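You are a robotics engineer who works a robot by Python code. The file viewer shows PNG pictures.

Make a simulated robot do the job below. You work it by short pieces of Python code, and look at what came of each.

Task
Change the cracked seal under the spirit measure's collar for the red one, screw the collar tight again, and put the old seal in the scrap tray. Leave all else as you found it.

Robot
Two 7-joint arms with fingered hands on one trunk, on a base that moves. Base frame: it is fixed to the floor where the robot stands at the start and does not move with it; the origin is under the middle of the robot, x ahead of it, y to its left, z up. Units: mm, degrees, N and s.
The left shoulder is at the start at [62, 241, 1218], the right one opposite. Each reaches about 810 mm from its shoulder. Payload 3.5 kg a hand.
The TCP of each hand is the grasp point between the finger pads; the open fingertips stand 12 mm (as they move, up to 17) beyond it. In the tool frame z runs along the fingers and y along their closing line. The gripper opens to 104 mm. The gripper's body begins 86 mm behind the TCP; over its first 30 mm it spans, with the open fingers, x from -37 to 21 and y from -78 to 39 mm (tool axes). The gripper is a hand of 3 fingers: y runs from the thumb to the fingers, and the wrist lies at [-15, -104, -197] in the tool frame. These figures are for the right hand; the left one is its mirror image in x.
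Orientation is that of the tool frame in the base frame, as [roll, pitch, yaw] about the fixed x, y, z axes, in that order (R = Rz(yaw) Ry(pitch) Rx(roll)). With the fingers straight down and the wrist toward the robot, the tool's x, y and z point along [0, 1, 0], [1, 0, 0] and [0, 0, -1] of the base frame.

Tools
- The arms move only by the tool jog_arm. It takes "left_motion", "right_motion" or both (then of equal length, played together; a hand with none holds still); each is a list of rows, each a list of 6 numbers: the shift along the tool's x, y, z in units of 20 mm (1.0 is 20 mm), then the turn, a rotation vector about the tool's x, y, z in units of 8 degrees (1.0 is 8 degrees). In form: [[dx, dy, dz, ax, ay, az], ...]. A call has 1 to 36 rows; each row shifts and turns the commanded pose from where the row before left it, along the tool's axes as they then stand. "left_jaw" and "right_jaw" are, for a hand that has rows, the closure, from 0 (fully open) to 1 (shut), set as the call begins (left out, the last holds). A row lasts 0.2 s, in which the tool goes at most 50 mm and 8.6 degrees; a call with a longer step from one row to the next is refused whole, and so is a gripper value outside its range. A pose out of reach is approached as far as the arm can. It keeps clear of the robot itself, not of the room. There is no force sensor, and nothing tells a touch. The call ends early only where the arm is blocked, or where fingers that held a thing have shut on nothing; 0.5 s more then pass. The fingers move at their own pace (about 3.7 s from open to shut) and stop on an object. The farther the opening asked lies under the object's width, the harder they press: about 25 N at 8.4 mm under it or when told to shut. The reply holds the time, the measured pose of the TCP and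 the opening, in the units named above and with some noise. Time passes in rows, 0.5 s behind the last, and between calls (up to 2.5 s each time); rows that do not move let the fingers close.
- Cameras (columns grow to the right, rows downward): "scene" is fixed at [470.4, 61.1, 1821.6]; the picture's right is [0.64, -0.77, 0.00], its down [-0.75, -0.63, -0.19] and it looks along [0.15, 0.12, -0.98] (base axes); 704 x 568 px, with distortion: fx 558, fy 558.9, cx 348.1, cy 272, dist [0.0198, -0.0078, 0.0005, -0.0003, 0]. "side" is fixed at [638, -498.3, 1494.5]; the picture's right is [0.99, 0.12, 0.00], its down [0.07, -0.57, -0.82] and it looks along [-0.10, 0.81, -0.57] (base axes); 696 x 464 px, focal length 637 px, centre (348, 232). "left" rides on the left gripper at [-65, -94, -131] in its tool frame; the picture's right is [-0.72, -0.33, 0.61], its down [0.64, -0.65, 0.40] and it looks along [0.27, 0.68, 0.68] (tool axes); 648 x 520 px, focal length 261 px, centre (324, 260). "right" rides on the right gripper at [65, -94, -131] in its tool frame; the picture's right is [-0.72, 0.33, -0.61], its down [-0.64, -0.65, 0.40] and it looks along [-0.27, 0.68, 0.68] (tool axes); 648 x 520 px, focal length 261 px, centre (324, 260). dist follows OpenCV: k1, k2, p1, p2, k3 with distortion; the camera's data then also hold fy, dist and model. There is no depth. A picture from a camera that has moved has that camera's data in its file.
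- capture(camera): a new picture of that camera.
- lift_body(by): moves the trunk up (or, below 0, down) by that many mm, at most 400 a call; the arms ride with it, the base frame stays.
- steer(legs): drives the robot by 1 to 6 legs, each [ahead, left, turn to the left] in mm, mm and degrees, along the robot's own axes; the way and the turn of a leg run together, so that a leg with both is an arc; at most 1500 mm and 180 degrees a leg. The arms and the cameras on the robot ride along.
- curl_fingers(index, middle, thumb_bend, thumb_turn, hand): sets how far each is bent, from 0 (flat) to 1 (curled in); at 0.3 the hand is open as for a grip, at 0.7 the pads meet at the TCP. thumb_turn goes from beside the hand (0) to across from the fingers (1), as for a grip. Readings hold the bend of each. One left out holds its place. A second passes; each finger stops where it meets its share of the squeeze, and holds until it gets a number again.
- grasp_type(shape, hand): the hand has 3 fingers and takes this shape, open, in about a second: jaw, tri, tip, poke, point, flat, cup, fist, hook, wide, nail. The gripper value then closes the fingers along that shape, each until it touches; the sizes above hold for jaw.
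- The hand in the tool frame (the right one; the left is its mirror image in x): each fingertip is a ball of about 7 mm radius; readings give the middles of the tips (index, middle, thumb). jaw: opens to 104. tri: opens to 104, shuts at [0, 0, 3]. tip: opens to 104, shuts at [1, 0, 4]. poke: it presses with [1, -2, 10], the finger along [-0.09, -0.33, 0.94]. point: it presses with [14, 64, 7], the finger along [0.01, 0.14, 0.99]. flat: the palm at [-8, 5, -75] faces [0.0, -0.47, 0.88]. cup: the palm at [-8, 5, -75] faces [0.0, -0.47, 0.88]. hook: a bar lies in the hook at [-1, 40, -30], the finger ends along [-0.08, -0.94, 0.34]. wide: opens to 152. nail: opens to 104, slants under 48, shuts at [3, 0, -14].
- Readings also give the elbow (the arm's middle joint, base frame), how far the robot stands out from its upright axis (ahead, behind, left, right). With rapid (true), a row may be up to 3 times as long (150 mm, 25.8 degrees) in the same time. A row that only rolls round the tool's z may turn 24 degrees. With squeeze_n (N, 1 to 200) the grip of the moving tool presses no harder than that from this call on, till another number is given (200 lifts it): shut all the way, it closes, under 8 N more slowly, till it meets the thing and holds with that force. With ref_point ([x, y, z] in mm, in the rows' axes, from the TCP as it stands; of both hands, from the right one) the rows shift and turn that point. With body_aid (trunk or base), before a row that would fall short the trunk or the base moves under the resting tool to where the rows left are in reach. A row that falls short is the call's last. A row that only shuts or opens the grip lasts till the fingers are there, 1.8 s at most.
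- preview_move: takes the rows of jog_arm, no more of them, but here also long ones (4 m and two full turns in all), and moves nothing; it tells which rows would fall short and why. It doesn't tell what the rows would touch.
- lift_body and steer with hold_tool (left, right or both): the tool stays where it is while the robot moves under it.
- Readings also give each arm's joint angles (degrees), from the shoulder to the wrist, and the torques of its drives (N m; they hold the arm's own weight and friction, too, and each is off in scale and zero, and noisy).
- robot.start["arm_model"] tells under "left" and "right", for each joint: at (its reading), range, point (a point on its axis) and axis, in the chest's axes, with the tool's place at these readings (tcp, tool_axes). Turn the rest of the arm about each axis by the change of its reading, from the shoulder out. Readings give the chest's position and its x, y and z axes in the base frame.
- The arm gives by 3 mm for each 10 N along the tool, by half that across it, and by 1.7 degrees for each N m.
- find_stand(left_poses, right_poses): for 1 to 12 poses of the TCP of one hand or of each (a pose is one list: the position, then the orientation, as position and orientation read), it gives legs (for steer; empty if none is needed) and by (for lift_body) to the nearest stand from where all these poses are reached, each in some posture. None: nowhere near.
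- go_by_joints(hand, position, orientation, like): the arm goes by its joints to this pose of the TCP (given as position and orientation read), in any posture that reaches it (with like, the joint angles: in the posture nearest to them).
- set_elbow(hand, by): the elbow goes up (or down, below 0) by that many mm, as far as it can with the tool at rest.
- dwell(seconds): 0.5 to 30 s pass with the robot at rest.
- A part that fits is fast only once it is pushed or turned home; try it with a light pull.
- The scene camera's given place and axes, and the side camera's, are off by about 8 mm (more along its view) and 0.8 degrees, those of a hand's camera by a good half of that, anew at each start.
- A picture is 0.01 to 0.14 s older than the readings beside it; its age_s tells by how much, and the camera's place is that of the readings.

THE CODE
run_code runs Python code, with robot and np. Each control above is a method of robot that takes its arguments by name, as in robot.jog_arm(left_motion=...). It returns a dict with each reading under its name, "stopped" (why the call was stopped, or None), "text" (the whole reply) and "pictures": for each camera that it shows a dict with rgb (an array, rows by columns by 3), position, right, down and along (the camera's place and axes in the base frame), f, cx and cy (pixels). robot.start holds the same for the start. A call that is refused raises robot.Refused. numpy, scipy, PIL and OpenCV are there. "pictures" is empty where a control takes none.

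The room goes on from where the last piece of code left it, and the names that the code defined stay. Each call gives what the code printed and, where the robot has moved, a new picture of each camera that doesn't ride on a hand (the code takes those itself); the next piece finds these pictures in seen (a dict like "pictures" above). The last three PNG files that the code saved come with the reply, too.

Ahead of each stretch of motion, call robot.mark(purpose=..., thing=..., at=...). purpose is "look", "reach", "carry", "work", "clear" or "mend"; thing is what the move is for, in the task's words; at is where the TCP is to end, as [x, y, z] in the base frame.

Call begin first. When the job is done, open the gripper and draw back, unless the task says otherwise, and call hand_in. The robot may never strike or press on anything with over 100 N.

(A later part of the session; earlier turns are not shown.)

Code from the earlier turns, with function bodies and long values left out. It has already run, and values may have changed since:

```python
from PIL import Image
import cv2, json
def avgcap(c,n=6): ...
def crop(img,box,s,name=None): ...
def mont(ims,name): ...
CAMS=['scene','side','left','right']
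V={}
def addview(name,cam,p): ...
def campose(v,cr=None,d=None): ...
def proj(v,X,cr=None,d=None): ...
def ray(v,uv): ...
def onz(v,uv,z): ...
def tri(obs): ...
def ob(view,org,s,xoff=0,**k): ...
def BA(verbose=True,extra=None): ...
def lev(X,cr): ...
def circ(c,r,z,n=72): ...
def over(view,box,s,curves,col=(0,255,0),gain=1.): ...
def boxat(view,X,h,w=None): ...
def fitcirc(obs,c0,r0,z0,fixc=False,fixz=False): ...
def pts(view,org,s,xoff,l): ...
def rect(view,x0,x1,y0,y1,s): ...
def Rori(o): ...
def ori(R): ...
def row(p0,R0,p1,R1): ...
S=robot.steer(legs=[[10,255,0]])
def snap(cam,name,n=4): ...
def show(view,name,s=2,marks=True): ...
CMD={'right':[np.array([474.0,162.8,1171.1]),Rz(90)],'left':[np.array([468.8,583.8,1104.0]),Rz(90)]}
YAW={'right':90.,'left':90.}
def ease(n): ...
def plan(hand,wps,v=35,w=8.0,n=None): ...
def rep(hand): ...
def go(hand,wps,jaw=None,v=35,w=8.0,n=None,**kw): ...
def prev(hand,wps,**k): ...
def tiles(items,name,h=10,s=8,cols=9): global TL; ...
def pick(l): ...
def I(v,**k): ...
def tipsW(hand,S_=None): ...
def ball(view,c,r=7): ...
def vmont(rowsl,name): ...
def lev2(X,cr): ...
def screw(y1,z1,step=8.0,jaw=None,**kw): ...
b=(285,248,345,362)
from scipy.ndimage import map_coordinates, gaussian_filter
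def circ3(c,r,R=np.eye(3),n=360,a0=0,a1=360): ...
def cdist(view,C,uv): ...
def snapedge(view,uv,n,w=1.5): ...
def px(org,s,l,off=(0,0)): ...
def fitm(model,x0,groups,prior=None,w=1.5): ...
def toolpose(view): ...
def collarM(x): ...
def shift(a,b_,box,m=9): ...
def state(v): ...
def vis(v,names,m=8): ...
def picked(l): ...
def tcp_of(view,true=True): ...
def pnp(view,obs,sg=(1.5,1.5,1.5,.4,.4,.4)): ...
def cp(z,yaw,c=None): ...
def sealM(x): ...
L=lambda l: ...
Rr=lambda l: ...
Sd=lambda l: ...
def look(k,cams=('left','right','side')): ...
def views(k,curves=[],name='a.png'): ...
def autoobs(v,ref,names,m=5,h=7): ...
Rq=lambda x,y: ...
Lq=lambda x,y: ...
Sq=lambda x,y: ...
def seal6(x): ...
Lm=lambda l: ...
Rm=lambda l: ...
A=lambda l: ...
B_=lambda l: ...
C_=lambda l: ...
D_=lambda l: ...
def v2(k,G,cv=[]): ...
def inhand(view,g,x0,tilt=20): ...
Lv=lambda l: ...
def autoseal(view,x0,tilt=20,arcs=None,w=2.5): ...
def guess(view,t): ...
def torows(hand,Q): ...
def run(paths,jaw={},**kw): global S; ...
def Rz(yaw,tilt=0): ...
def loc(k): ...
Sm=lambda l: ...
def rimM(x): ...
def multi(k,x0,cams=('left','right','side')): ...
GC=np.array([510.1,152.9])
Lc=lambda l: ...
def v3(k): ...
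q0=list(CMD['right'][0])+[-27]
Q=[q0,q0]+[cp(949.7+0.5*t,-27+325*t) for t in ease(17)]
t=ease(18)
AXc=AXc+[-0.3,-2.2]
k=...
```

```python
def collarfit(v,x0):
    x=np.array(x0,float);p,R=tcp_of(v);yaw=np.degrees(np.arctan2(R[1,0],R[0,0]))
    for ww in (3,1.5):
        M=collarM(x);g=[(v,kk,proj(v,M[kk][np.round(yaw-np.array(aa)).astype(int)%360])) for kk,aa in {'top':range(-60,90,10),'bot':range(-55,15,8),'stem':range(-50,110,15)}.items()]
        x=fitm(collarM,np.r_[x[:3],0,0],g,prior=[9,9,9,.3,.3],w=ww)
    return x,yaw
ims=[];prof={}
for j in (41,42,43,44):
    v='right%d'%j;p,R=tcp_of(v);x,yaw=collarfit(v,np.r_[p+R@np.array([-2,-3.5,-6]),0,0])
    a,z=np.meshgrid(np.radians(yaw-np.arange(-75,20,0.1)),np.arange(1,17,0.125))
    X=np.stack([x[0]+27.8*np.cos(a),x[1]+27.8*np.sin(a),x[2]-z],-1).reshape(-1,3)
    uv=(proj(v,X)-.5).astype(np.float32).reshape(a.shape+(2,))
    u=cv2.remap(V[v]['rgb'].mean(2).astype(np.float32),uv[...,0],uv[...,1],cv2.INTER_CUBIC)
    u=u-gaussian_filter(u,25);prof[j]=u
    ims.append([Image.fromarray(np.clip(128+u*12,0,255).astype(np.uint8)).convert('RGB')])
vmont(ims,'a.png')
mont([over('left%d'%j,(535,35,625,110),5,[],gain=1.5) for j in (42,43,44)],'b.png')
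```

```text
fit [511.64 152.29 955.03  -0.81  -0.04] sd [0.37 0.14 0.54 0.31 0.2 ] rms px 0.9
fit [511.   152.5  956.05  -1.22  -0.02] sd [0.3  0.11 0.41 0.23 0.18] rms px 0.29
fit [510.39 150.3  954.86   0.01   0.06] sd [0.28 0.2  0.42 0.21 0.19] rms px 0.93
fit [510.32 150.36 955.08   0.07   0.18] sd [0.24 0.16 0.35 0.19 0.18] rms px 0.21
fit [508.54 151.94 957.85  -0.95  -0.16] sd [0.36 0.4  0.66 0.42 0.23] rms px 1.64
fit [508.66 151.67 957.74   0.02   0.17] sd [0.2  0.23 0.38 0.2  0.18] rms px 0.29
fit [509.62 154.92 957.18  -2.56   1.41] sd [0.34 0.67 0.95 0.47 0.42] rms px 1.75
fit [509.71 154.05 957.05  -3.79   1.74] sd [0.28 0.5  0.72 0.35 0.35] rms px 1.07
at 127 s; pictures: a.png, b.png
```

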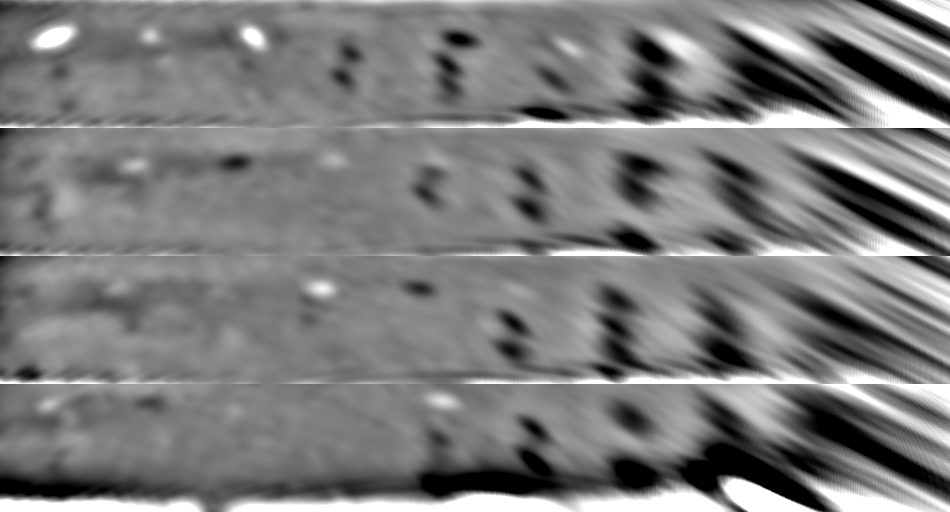

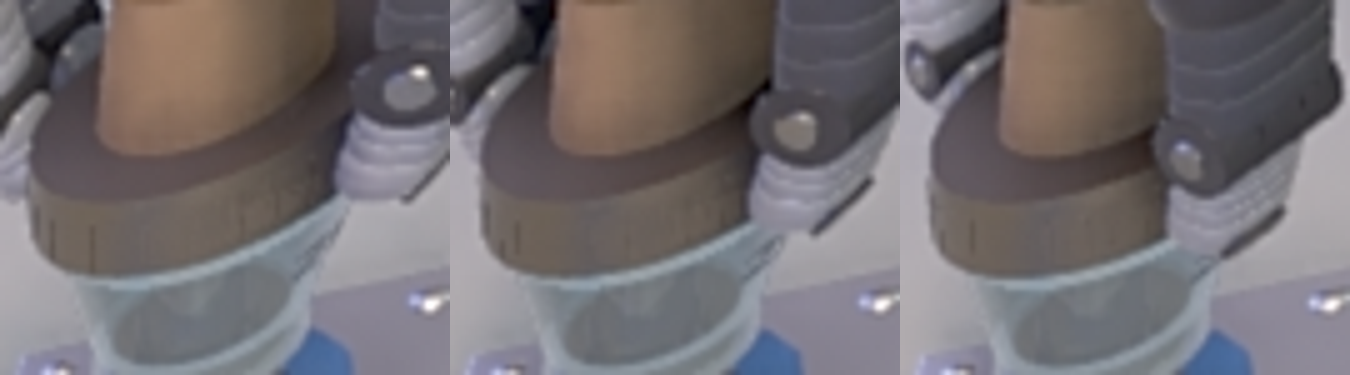

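```python
run({'right':np.array([cp(948.2,42.5),cp(948.2,39)])})
look(45);state('side45')
def unwrap(v,c,r,z0,z1,a0,a1,gain=12):
    a,z=np.meshgrid(np.radians(np.arange(a0,a1,0.1)),np.arange(z0,z1,-0.125))
    X=np.stack([c[0]+r*np.cos(a),c[1]+r*np.sin(a),z],-1).reshape(-1,3)
    uv=(proj('left34',X)-.5).astype(np.float32).reshape(a.shape+(2,))
    sh=shift('left42',v,(548,35,590,92),4)[0];print(v,sh);uv=uv+sh.astype(np.float32)
    u=cv2.remap(V[v]['rgb'].mean(2).astype(np.float32),uv[...,0],uv[...,1],cv2.INTER_CUBIC)
    u=u-gaussian_filter(u,(1,35));return Image.fromarray(np.clip(128+u*gain,0,255).astype(np.uint8)).convert('RGB')
vmont([[unwrap('left%d'%j,GC,27.8,953,939,15,110,16),unwrap('left%d'%j,GC,21.5,922,906,110,175,3)] for j in (41,42,43,44,45)],'a.png')
vmont([[over('right%d'%j,(225,260,345,395),5,[],gain=1.5) for j in (43,44,45)],[over('left%d'%j,(535,35,625,110),6.6,[],gain=1.5) for j in (43,44,45)]],'b.png')
```

```text
right t 127.7 cmd [513.84 147.63 948.2 ] 39.0 meas [515.0, 151.0, 947.2] [179.8, -0.5, 40.2] err [ 1.16  3.37 -1.  ] gap 40.7 stopped None
   tips [[7.8, 26.5, 3.5], [-11.7, 26.7, 2.9], [-0.5, -35.4, 3.4]] bend [0.55, 0.55, 0.58, 1.0] 
   q [95.3, 16.0, -102.0, 97.9, 59.2, -103.0, 132.1] tau [8.09, 0.27, 5.89, -0.52, 0.61, -1.71, 0.39] chest [50.0, 250.8, 1220.1]
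side45 cork (array([-2.17,  0.67]), 0.68) collar edge (array([-2.67, -0.17]), 0.62) glass foot (array([-0.17,  0.  ]), 0.96) lug (array([-0.83,  0.17]), 0.84) bar (array([-0.33,  0.  ]), 0.96)
left41 [4. 1.]
left41 [4. 1.]
left42 [0. 0.]
left42 [0. 0.]
left43 [0.5 0. ]
left43 [0.5 0. ]
left44 [0.   0.33]
left44 [0.   0.33]
left45 [ 1.83 -0.33]
left45 [ 1.83 -0.33]
at 128 s; pictures: scene, side, a.png, b.png
```

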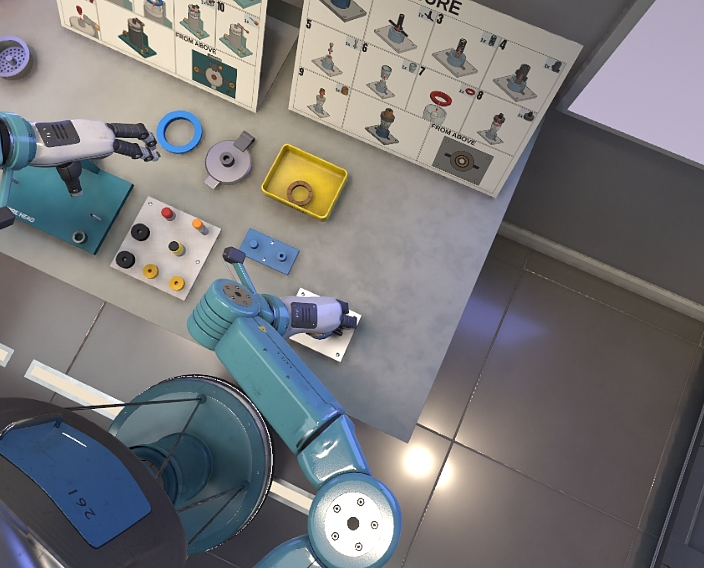

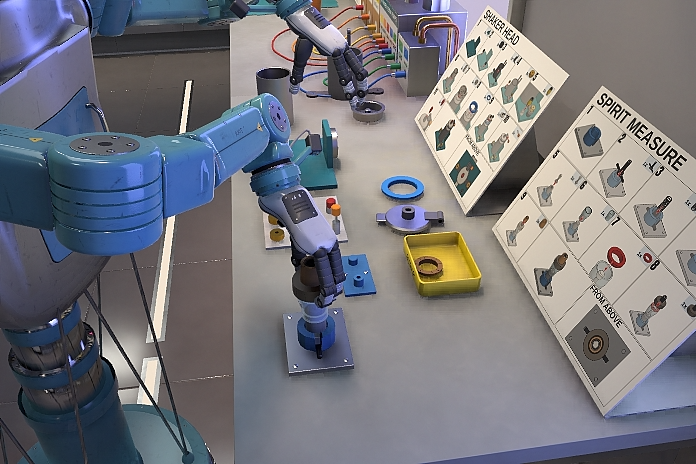

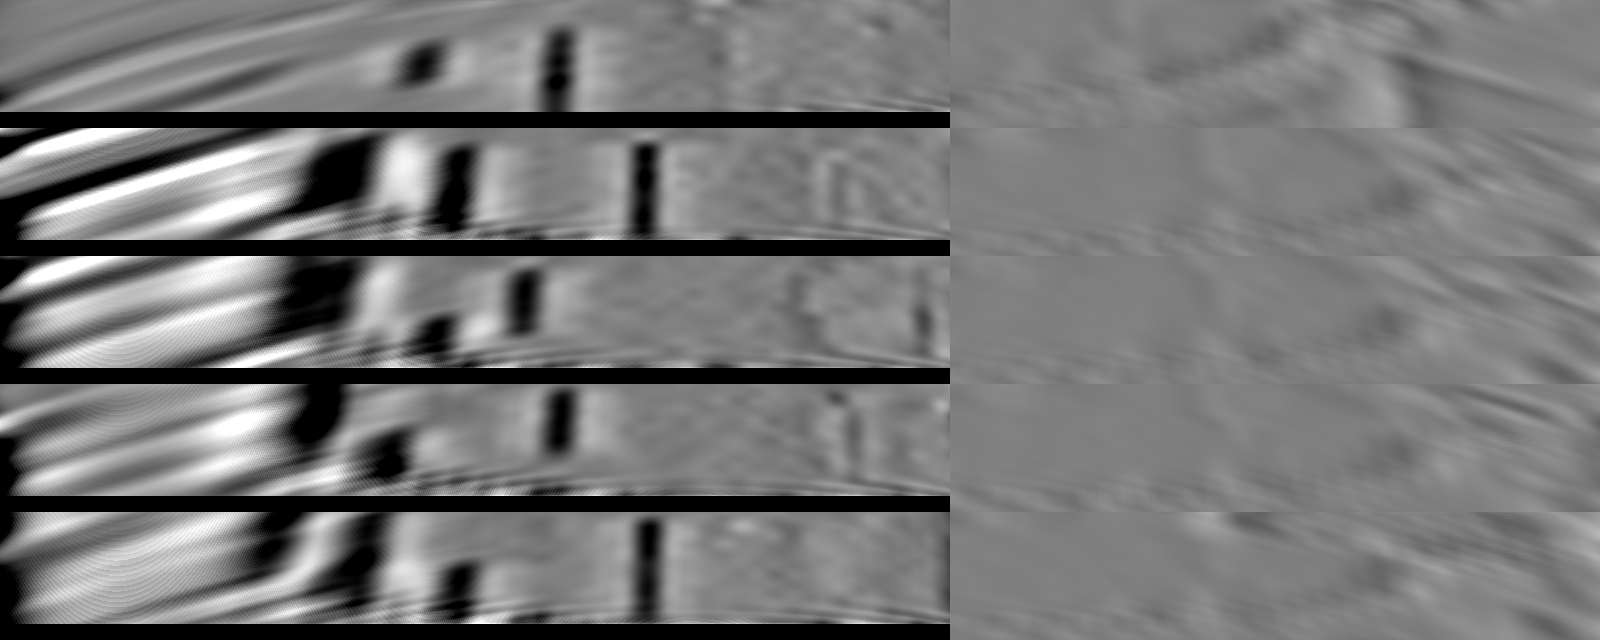

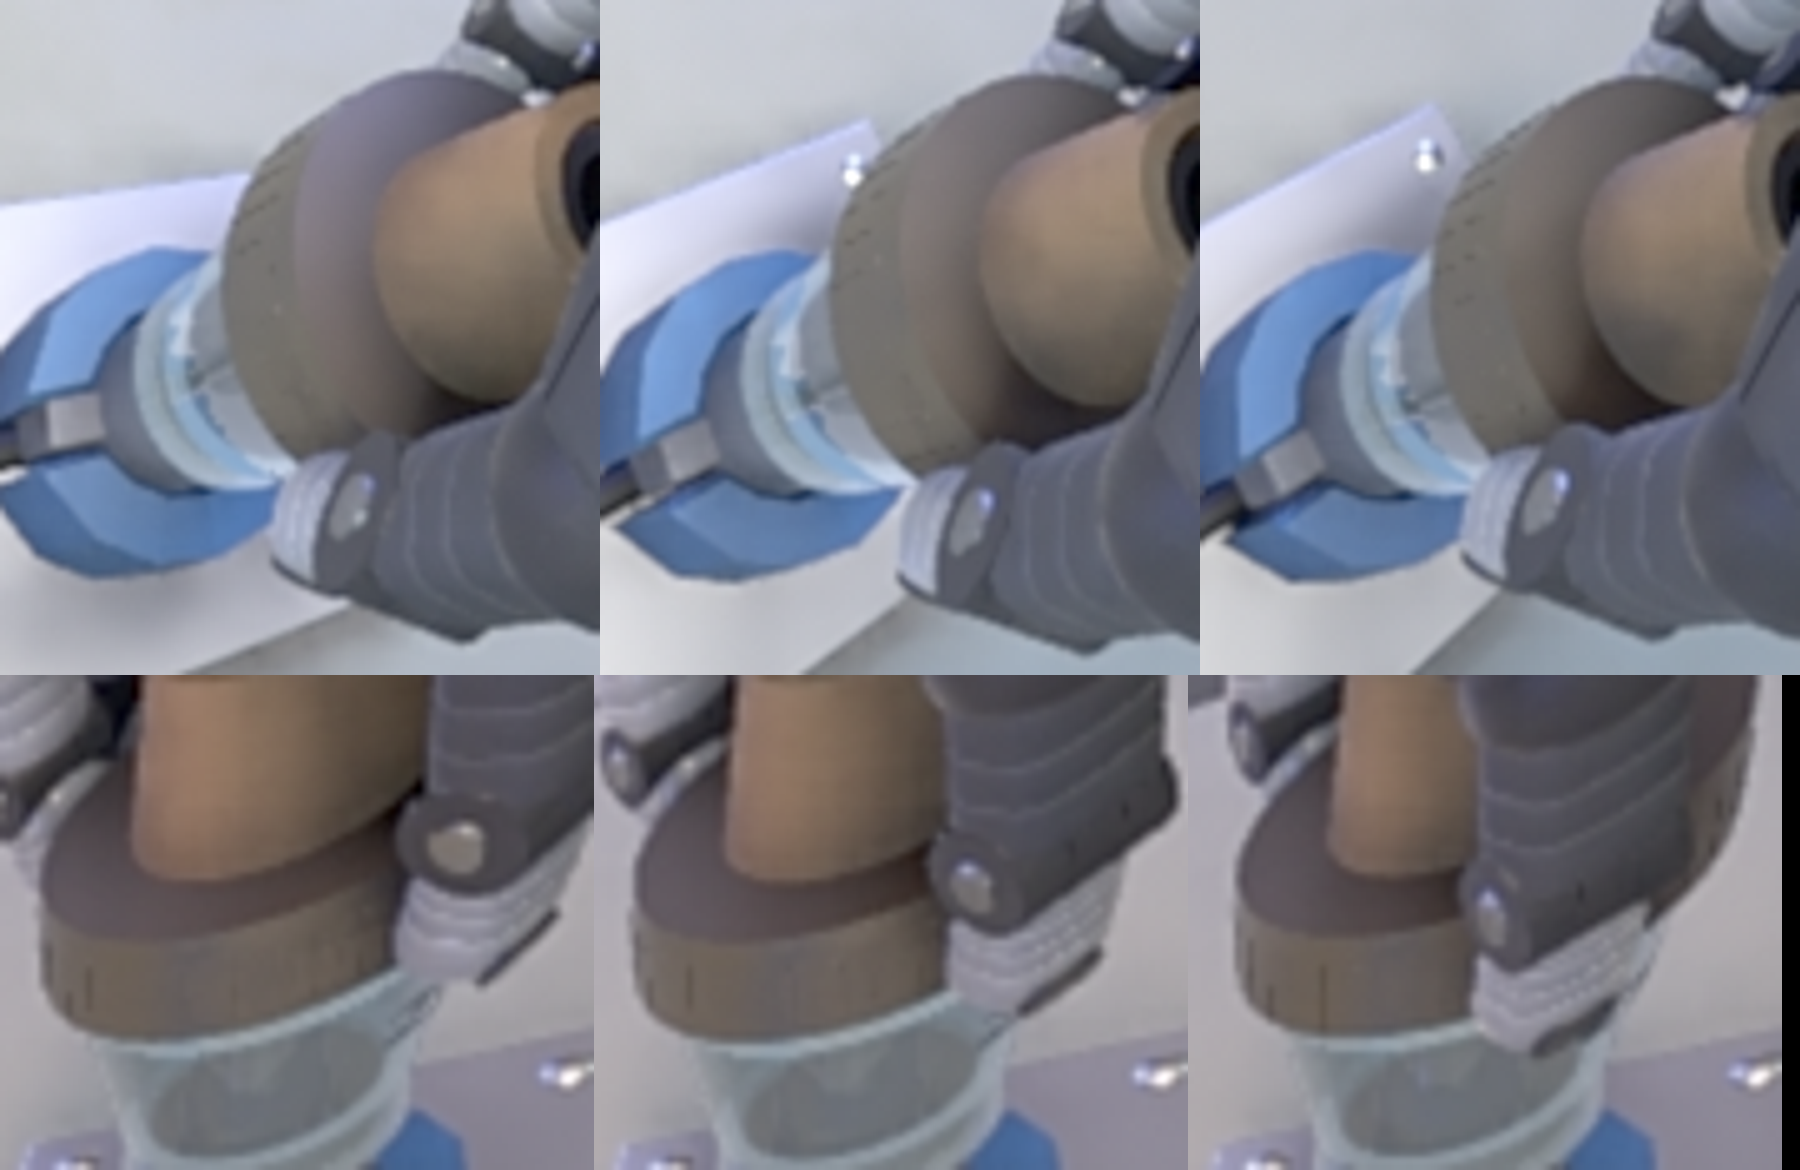

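```python
robot.mark(purpose='clear',thing="spirit measure's collar",at=[470,-50,1080])
p=CMD['right'][0].copy()
Q=[list(p+[0,0,dz])+[y] for dz,y in ((0,40),(0,41),(0,41),(0,41),(0,41),(8,41),(28,46),(55,54),(75,60))]
run({'right':np.array(Q)},{'right':0.0})
look(46);state('side46')
vmont([[over('right46',(150,270,330,420),5,[],gain=1.2),over('side46',b,7,[],gain=1.4),over('side3',b,7,[],gain=1.4)],[over('left46',(504,0,644,150),5,[],gain=1.3)]],'a.png')
```

```text
right t 129.9 cmd [ 513.84  147.63 1023.2 ] 60.0 meas [515.5, 150.8, 1023.1] [179.7, -0.2, 60.0] err [ 1.66  3.17 -0.1 ] gap 101.7 stopped None
   tips [[6.3, 58.3, 3.6], [-10.9, 59.1, 3.2], [0.5, -59.9, 1.2]] bend [0.3, 0.3, 0.3, 0.97] 
   q [104.3, 23.0, -98.3, 107.9, 61.0, -98.3, 113.7] tau [8.54, 0.41, 7.86, -0.22, -0.58, -0.33, -0.01] chest [49.8, 250.6, 1220.4]
side46 cork (array([0., 0.]), 0.93) collar edge (array([0.17, 0.  ]), 0.99) glass foot (array([0.17, 0.  ]), 0.97) lug (array([-0.17,  0.  ]), 0.94) bar (array([-0.17, -0.17]), 0.97)
at 130 s; pictures: scene, side, a.png
```

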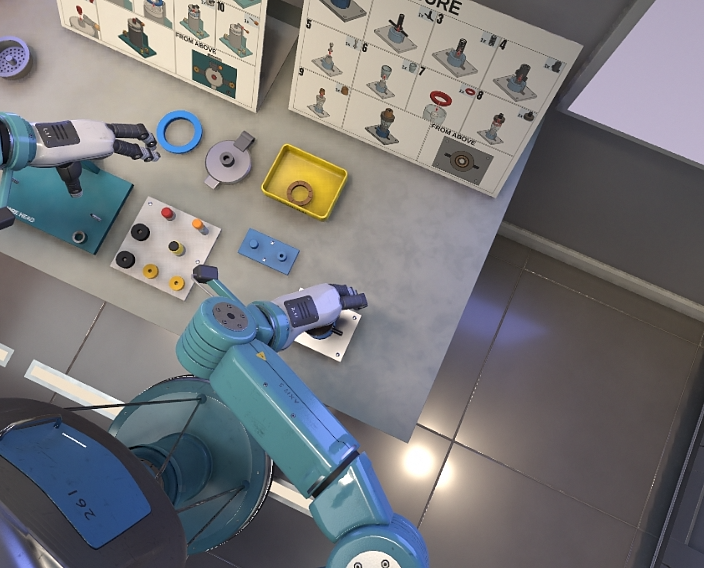

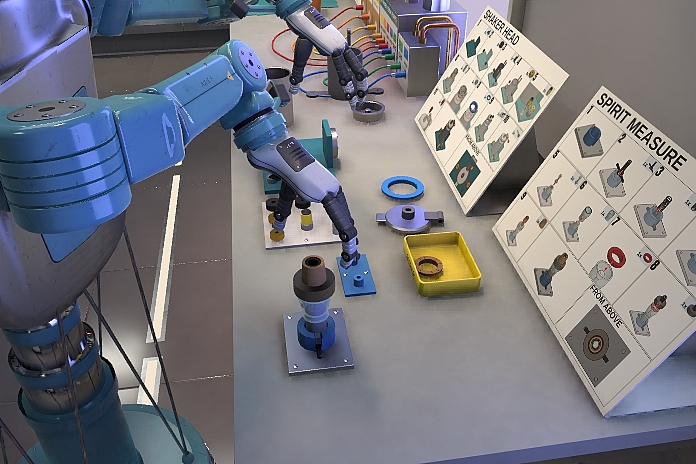

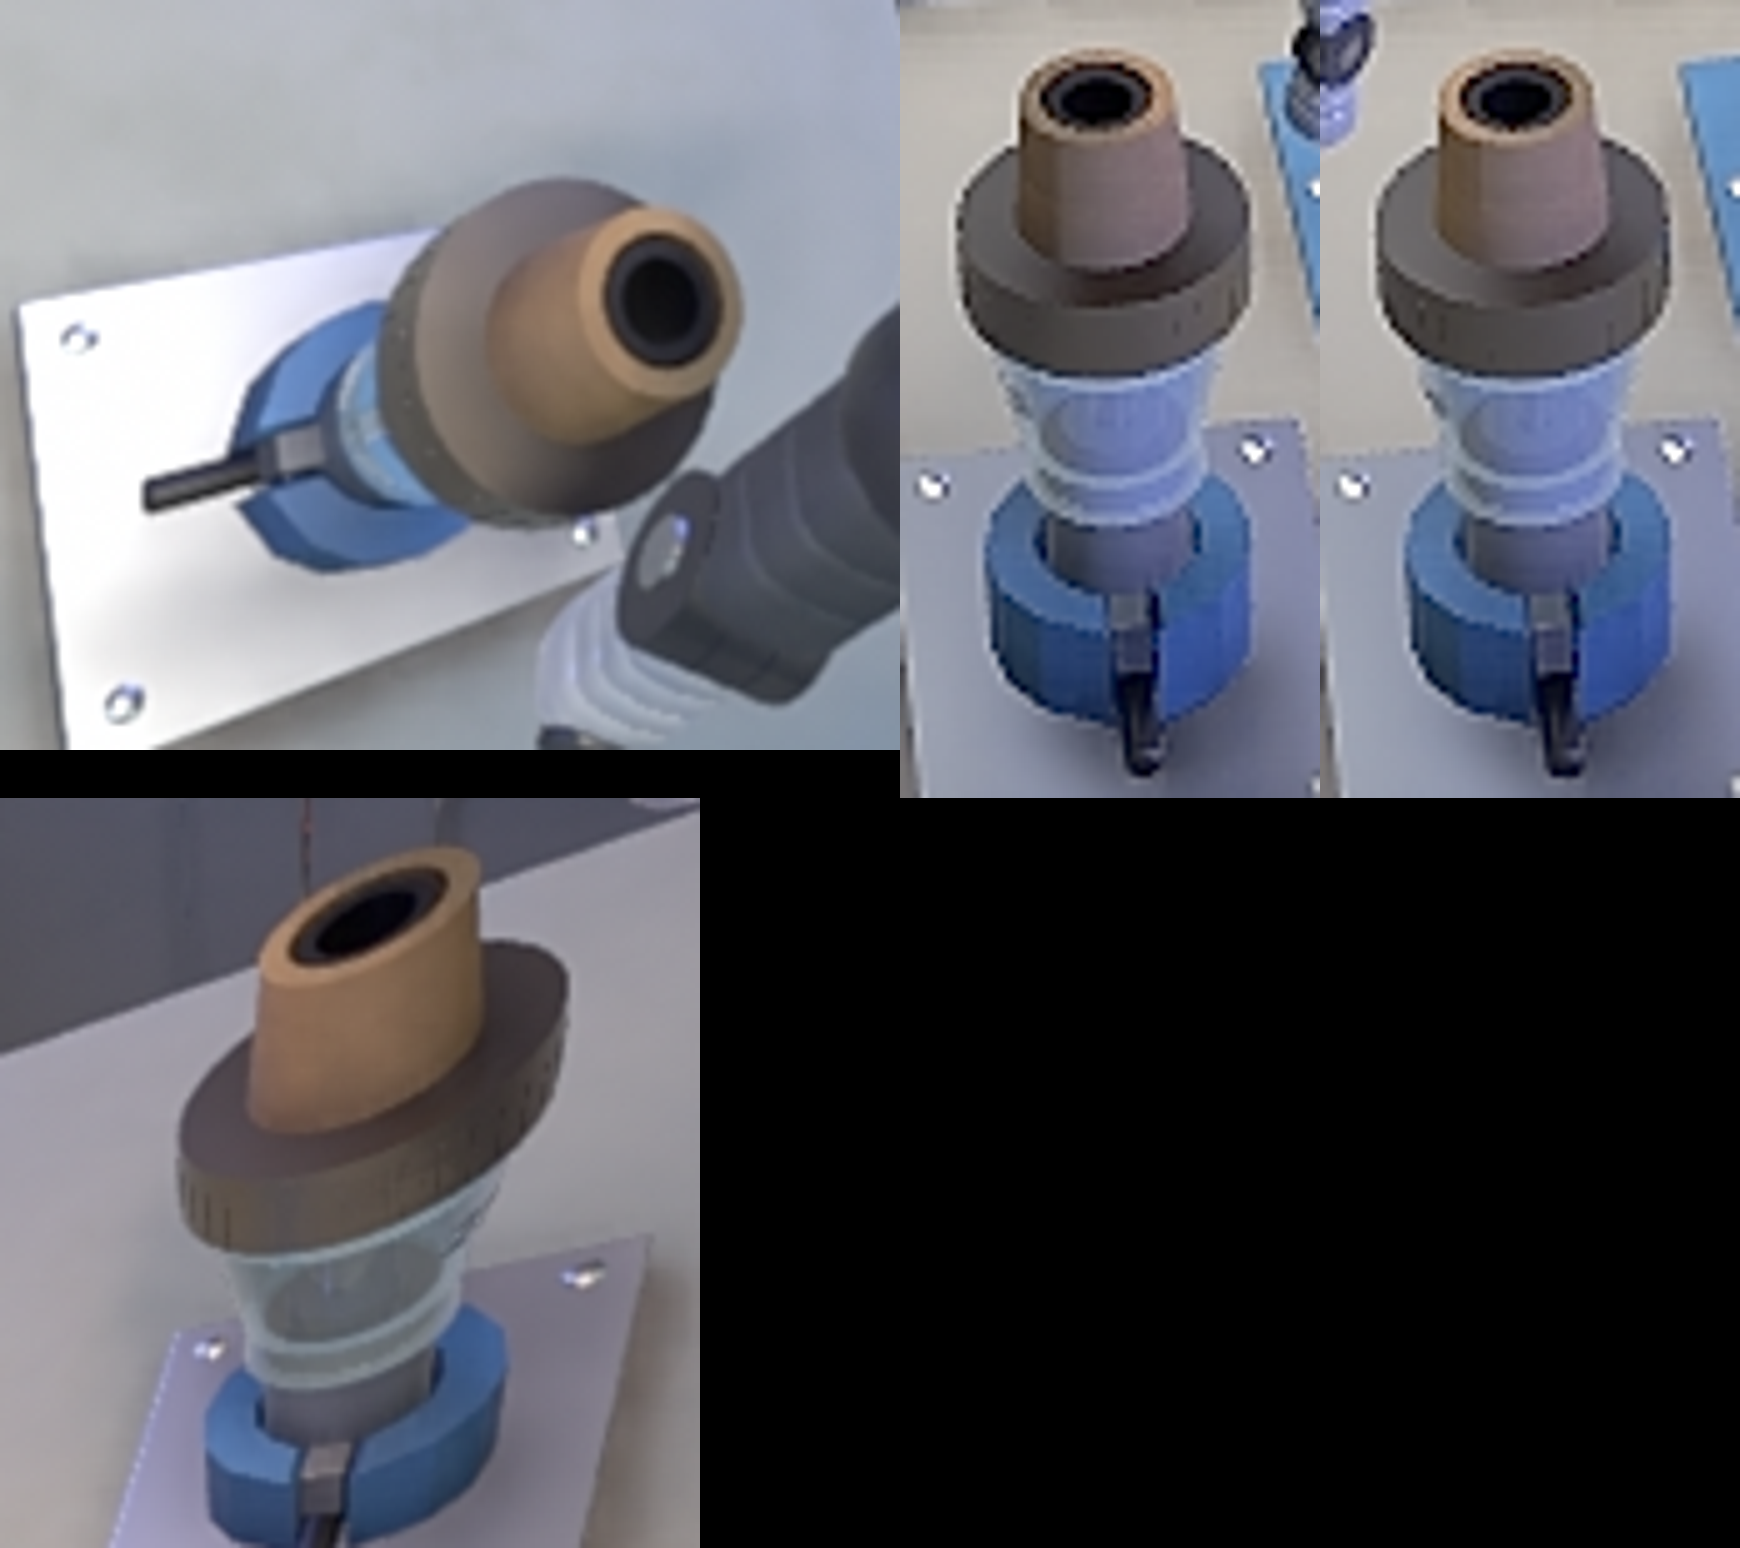

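```python
go('right',[(505,110,1060,66),(465,-70,1090,90)],v=42)
look(47,CAMS);state('side47')
mont([crop(np.abs(V['scene47']['rgb']-V['scene0']['rgb'])*3,(0,0,600,440),1.5),crop(np.abs(V['side47']['rgb']-V['side0']['rgb'])*3,(230,0,696,464),1.5)],'a.png')
t=shift('scene0','scene47',(318,160,352,226),6)[0];print('tray shift mm',onz('scene0',np.array([335,190])+t,865)-onz('scene0',(335,190),865))
mont([over('side47',(270,220,500,385),5,[])],'b.png')
```

```text
right t 131.9 cmd [ 465.  -70. 1090.] 90.0 meas [464.3, -68.8, 1091.3] [179.3, -0.1, 89.7] err [-0.7  1.2  1.3] gap 101.7 stopped None
   tips [[7.0, 58.5, 2.5], [-10.9, 59.1, 3.2], [0.5, -59.9, 1.2]] bend [0.31, 0.3, 0.3, 0.97] 
   q [111.4, 77.5, -91.1, 127.5, 71.2, -74.8, 52.8] tau [5.37, -2.56, 7.51, -0.79, -0.49, 0.44, -0.01] chest [52.0, 250.0, 1218.0]
side47 cork (array([0.17, 0.  ]), 0.96) collar edge (array([0.17, 0.  ]), 0.99) glass foot (array([0.17, 0.  ]), 0.98) lug (array([-0.17,  0.  ]), 0.94) bar (array([ 0.  , -0.17]), 0.98)
tray shift mm [ 4.64 -1.15  0.  ]
at 132 s; pictures: scene, side, a.png, b.png
```

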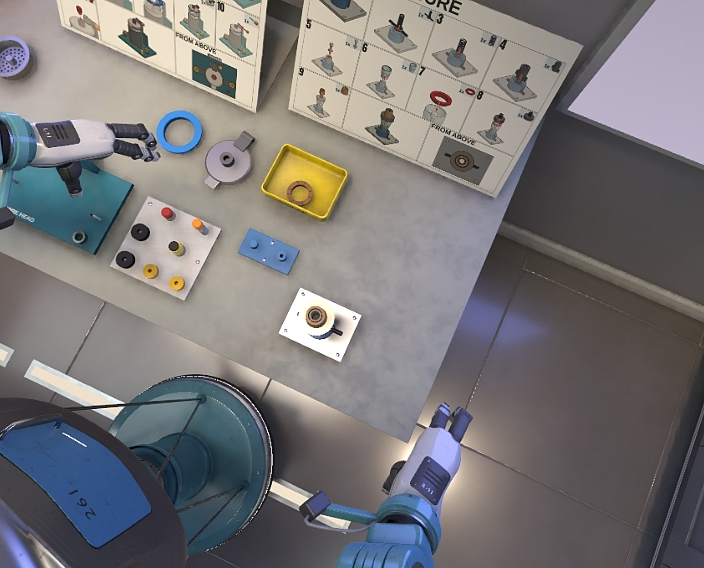

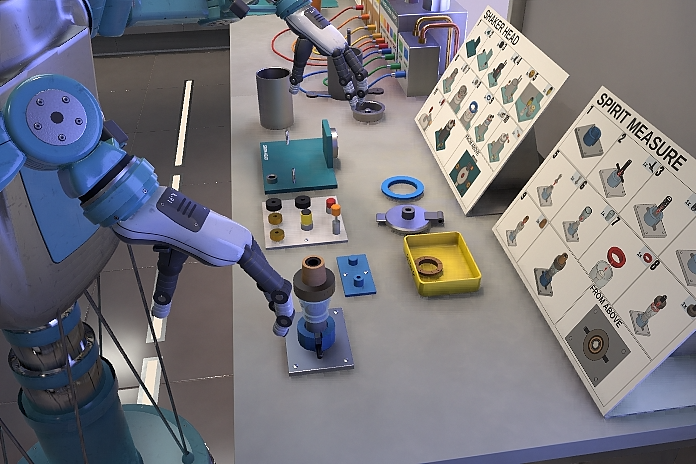

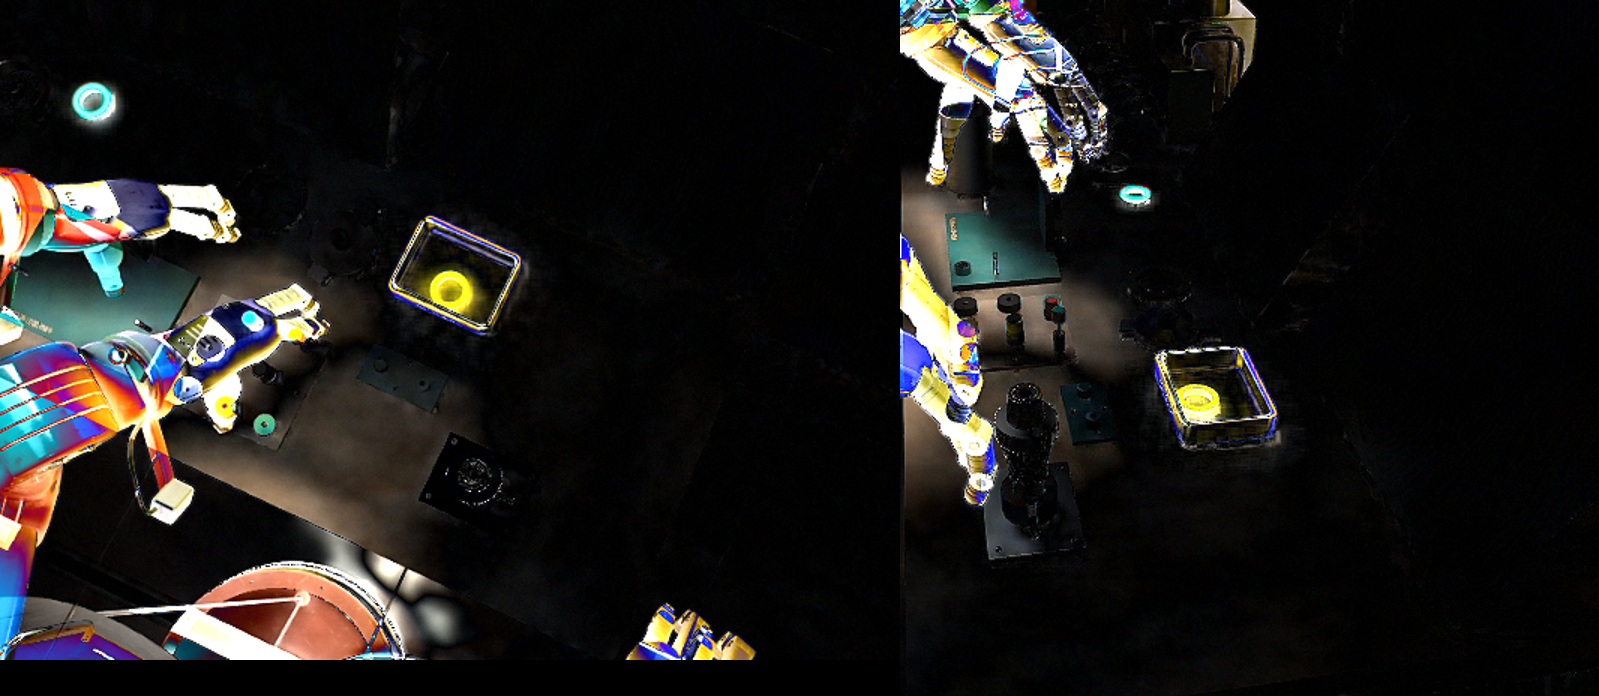

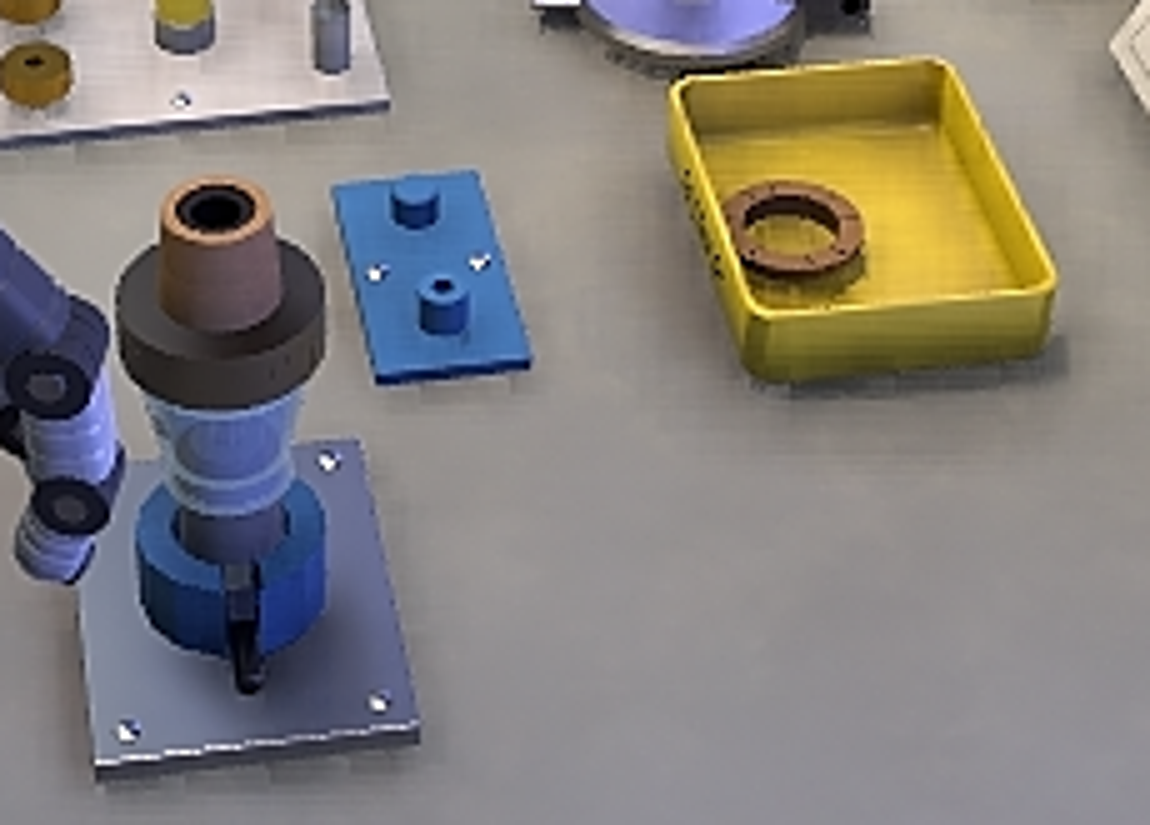

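Request:
hand_in()

```text
Handed in.
```

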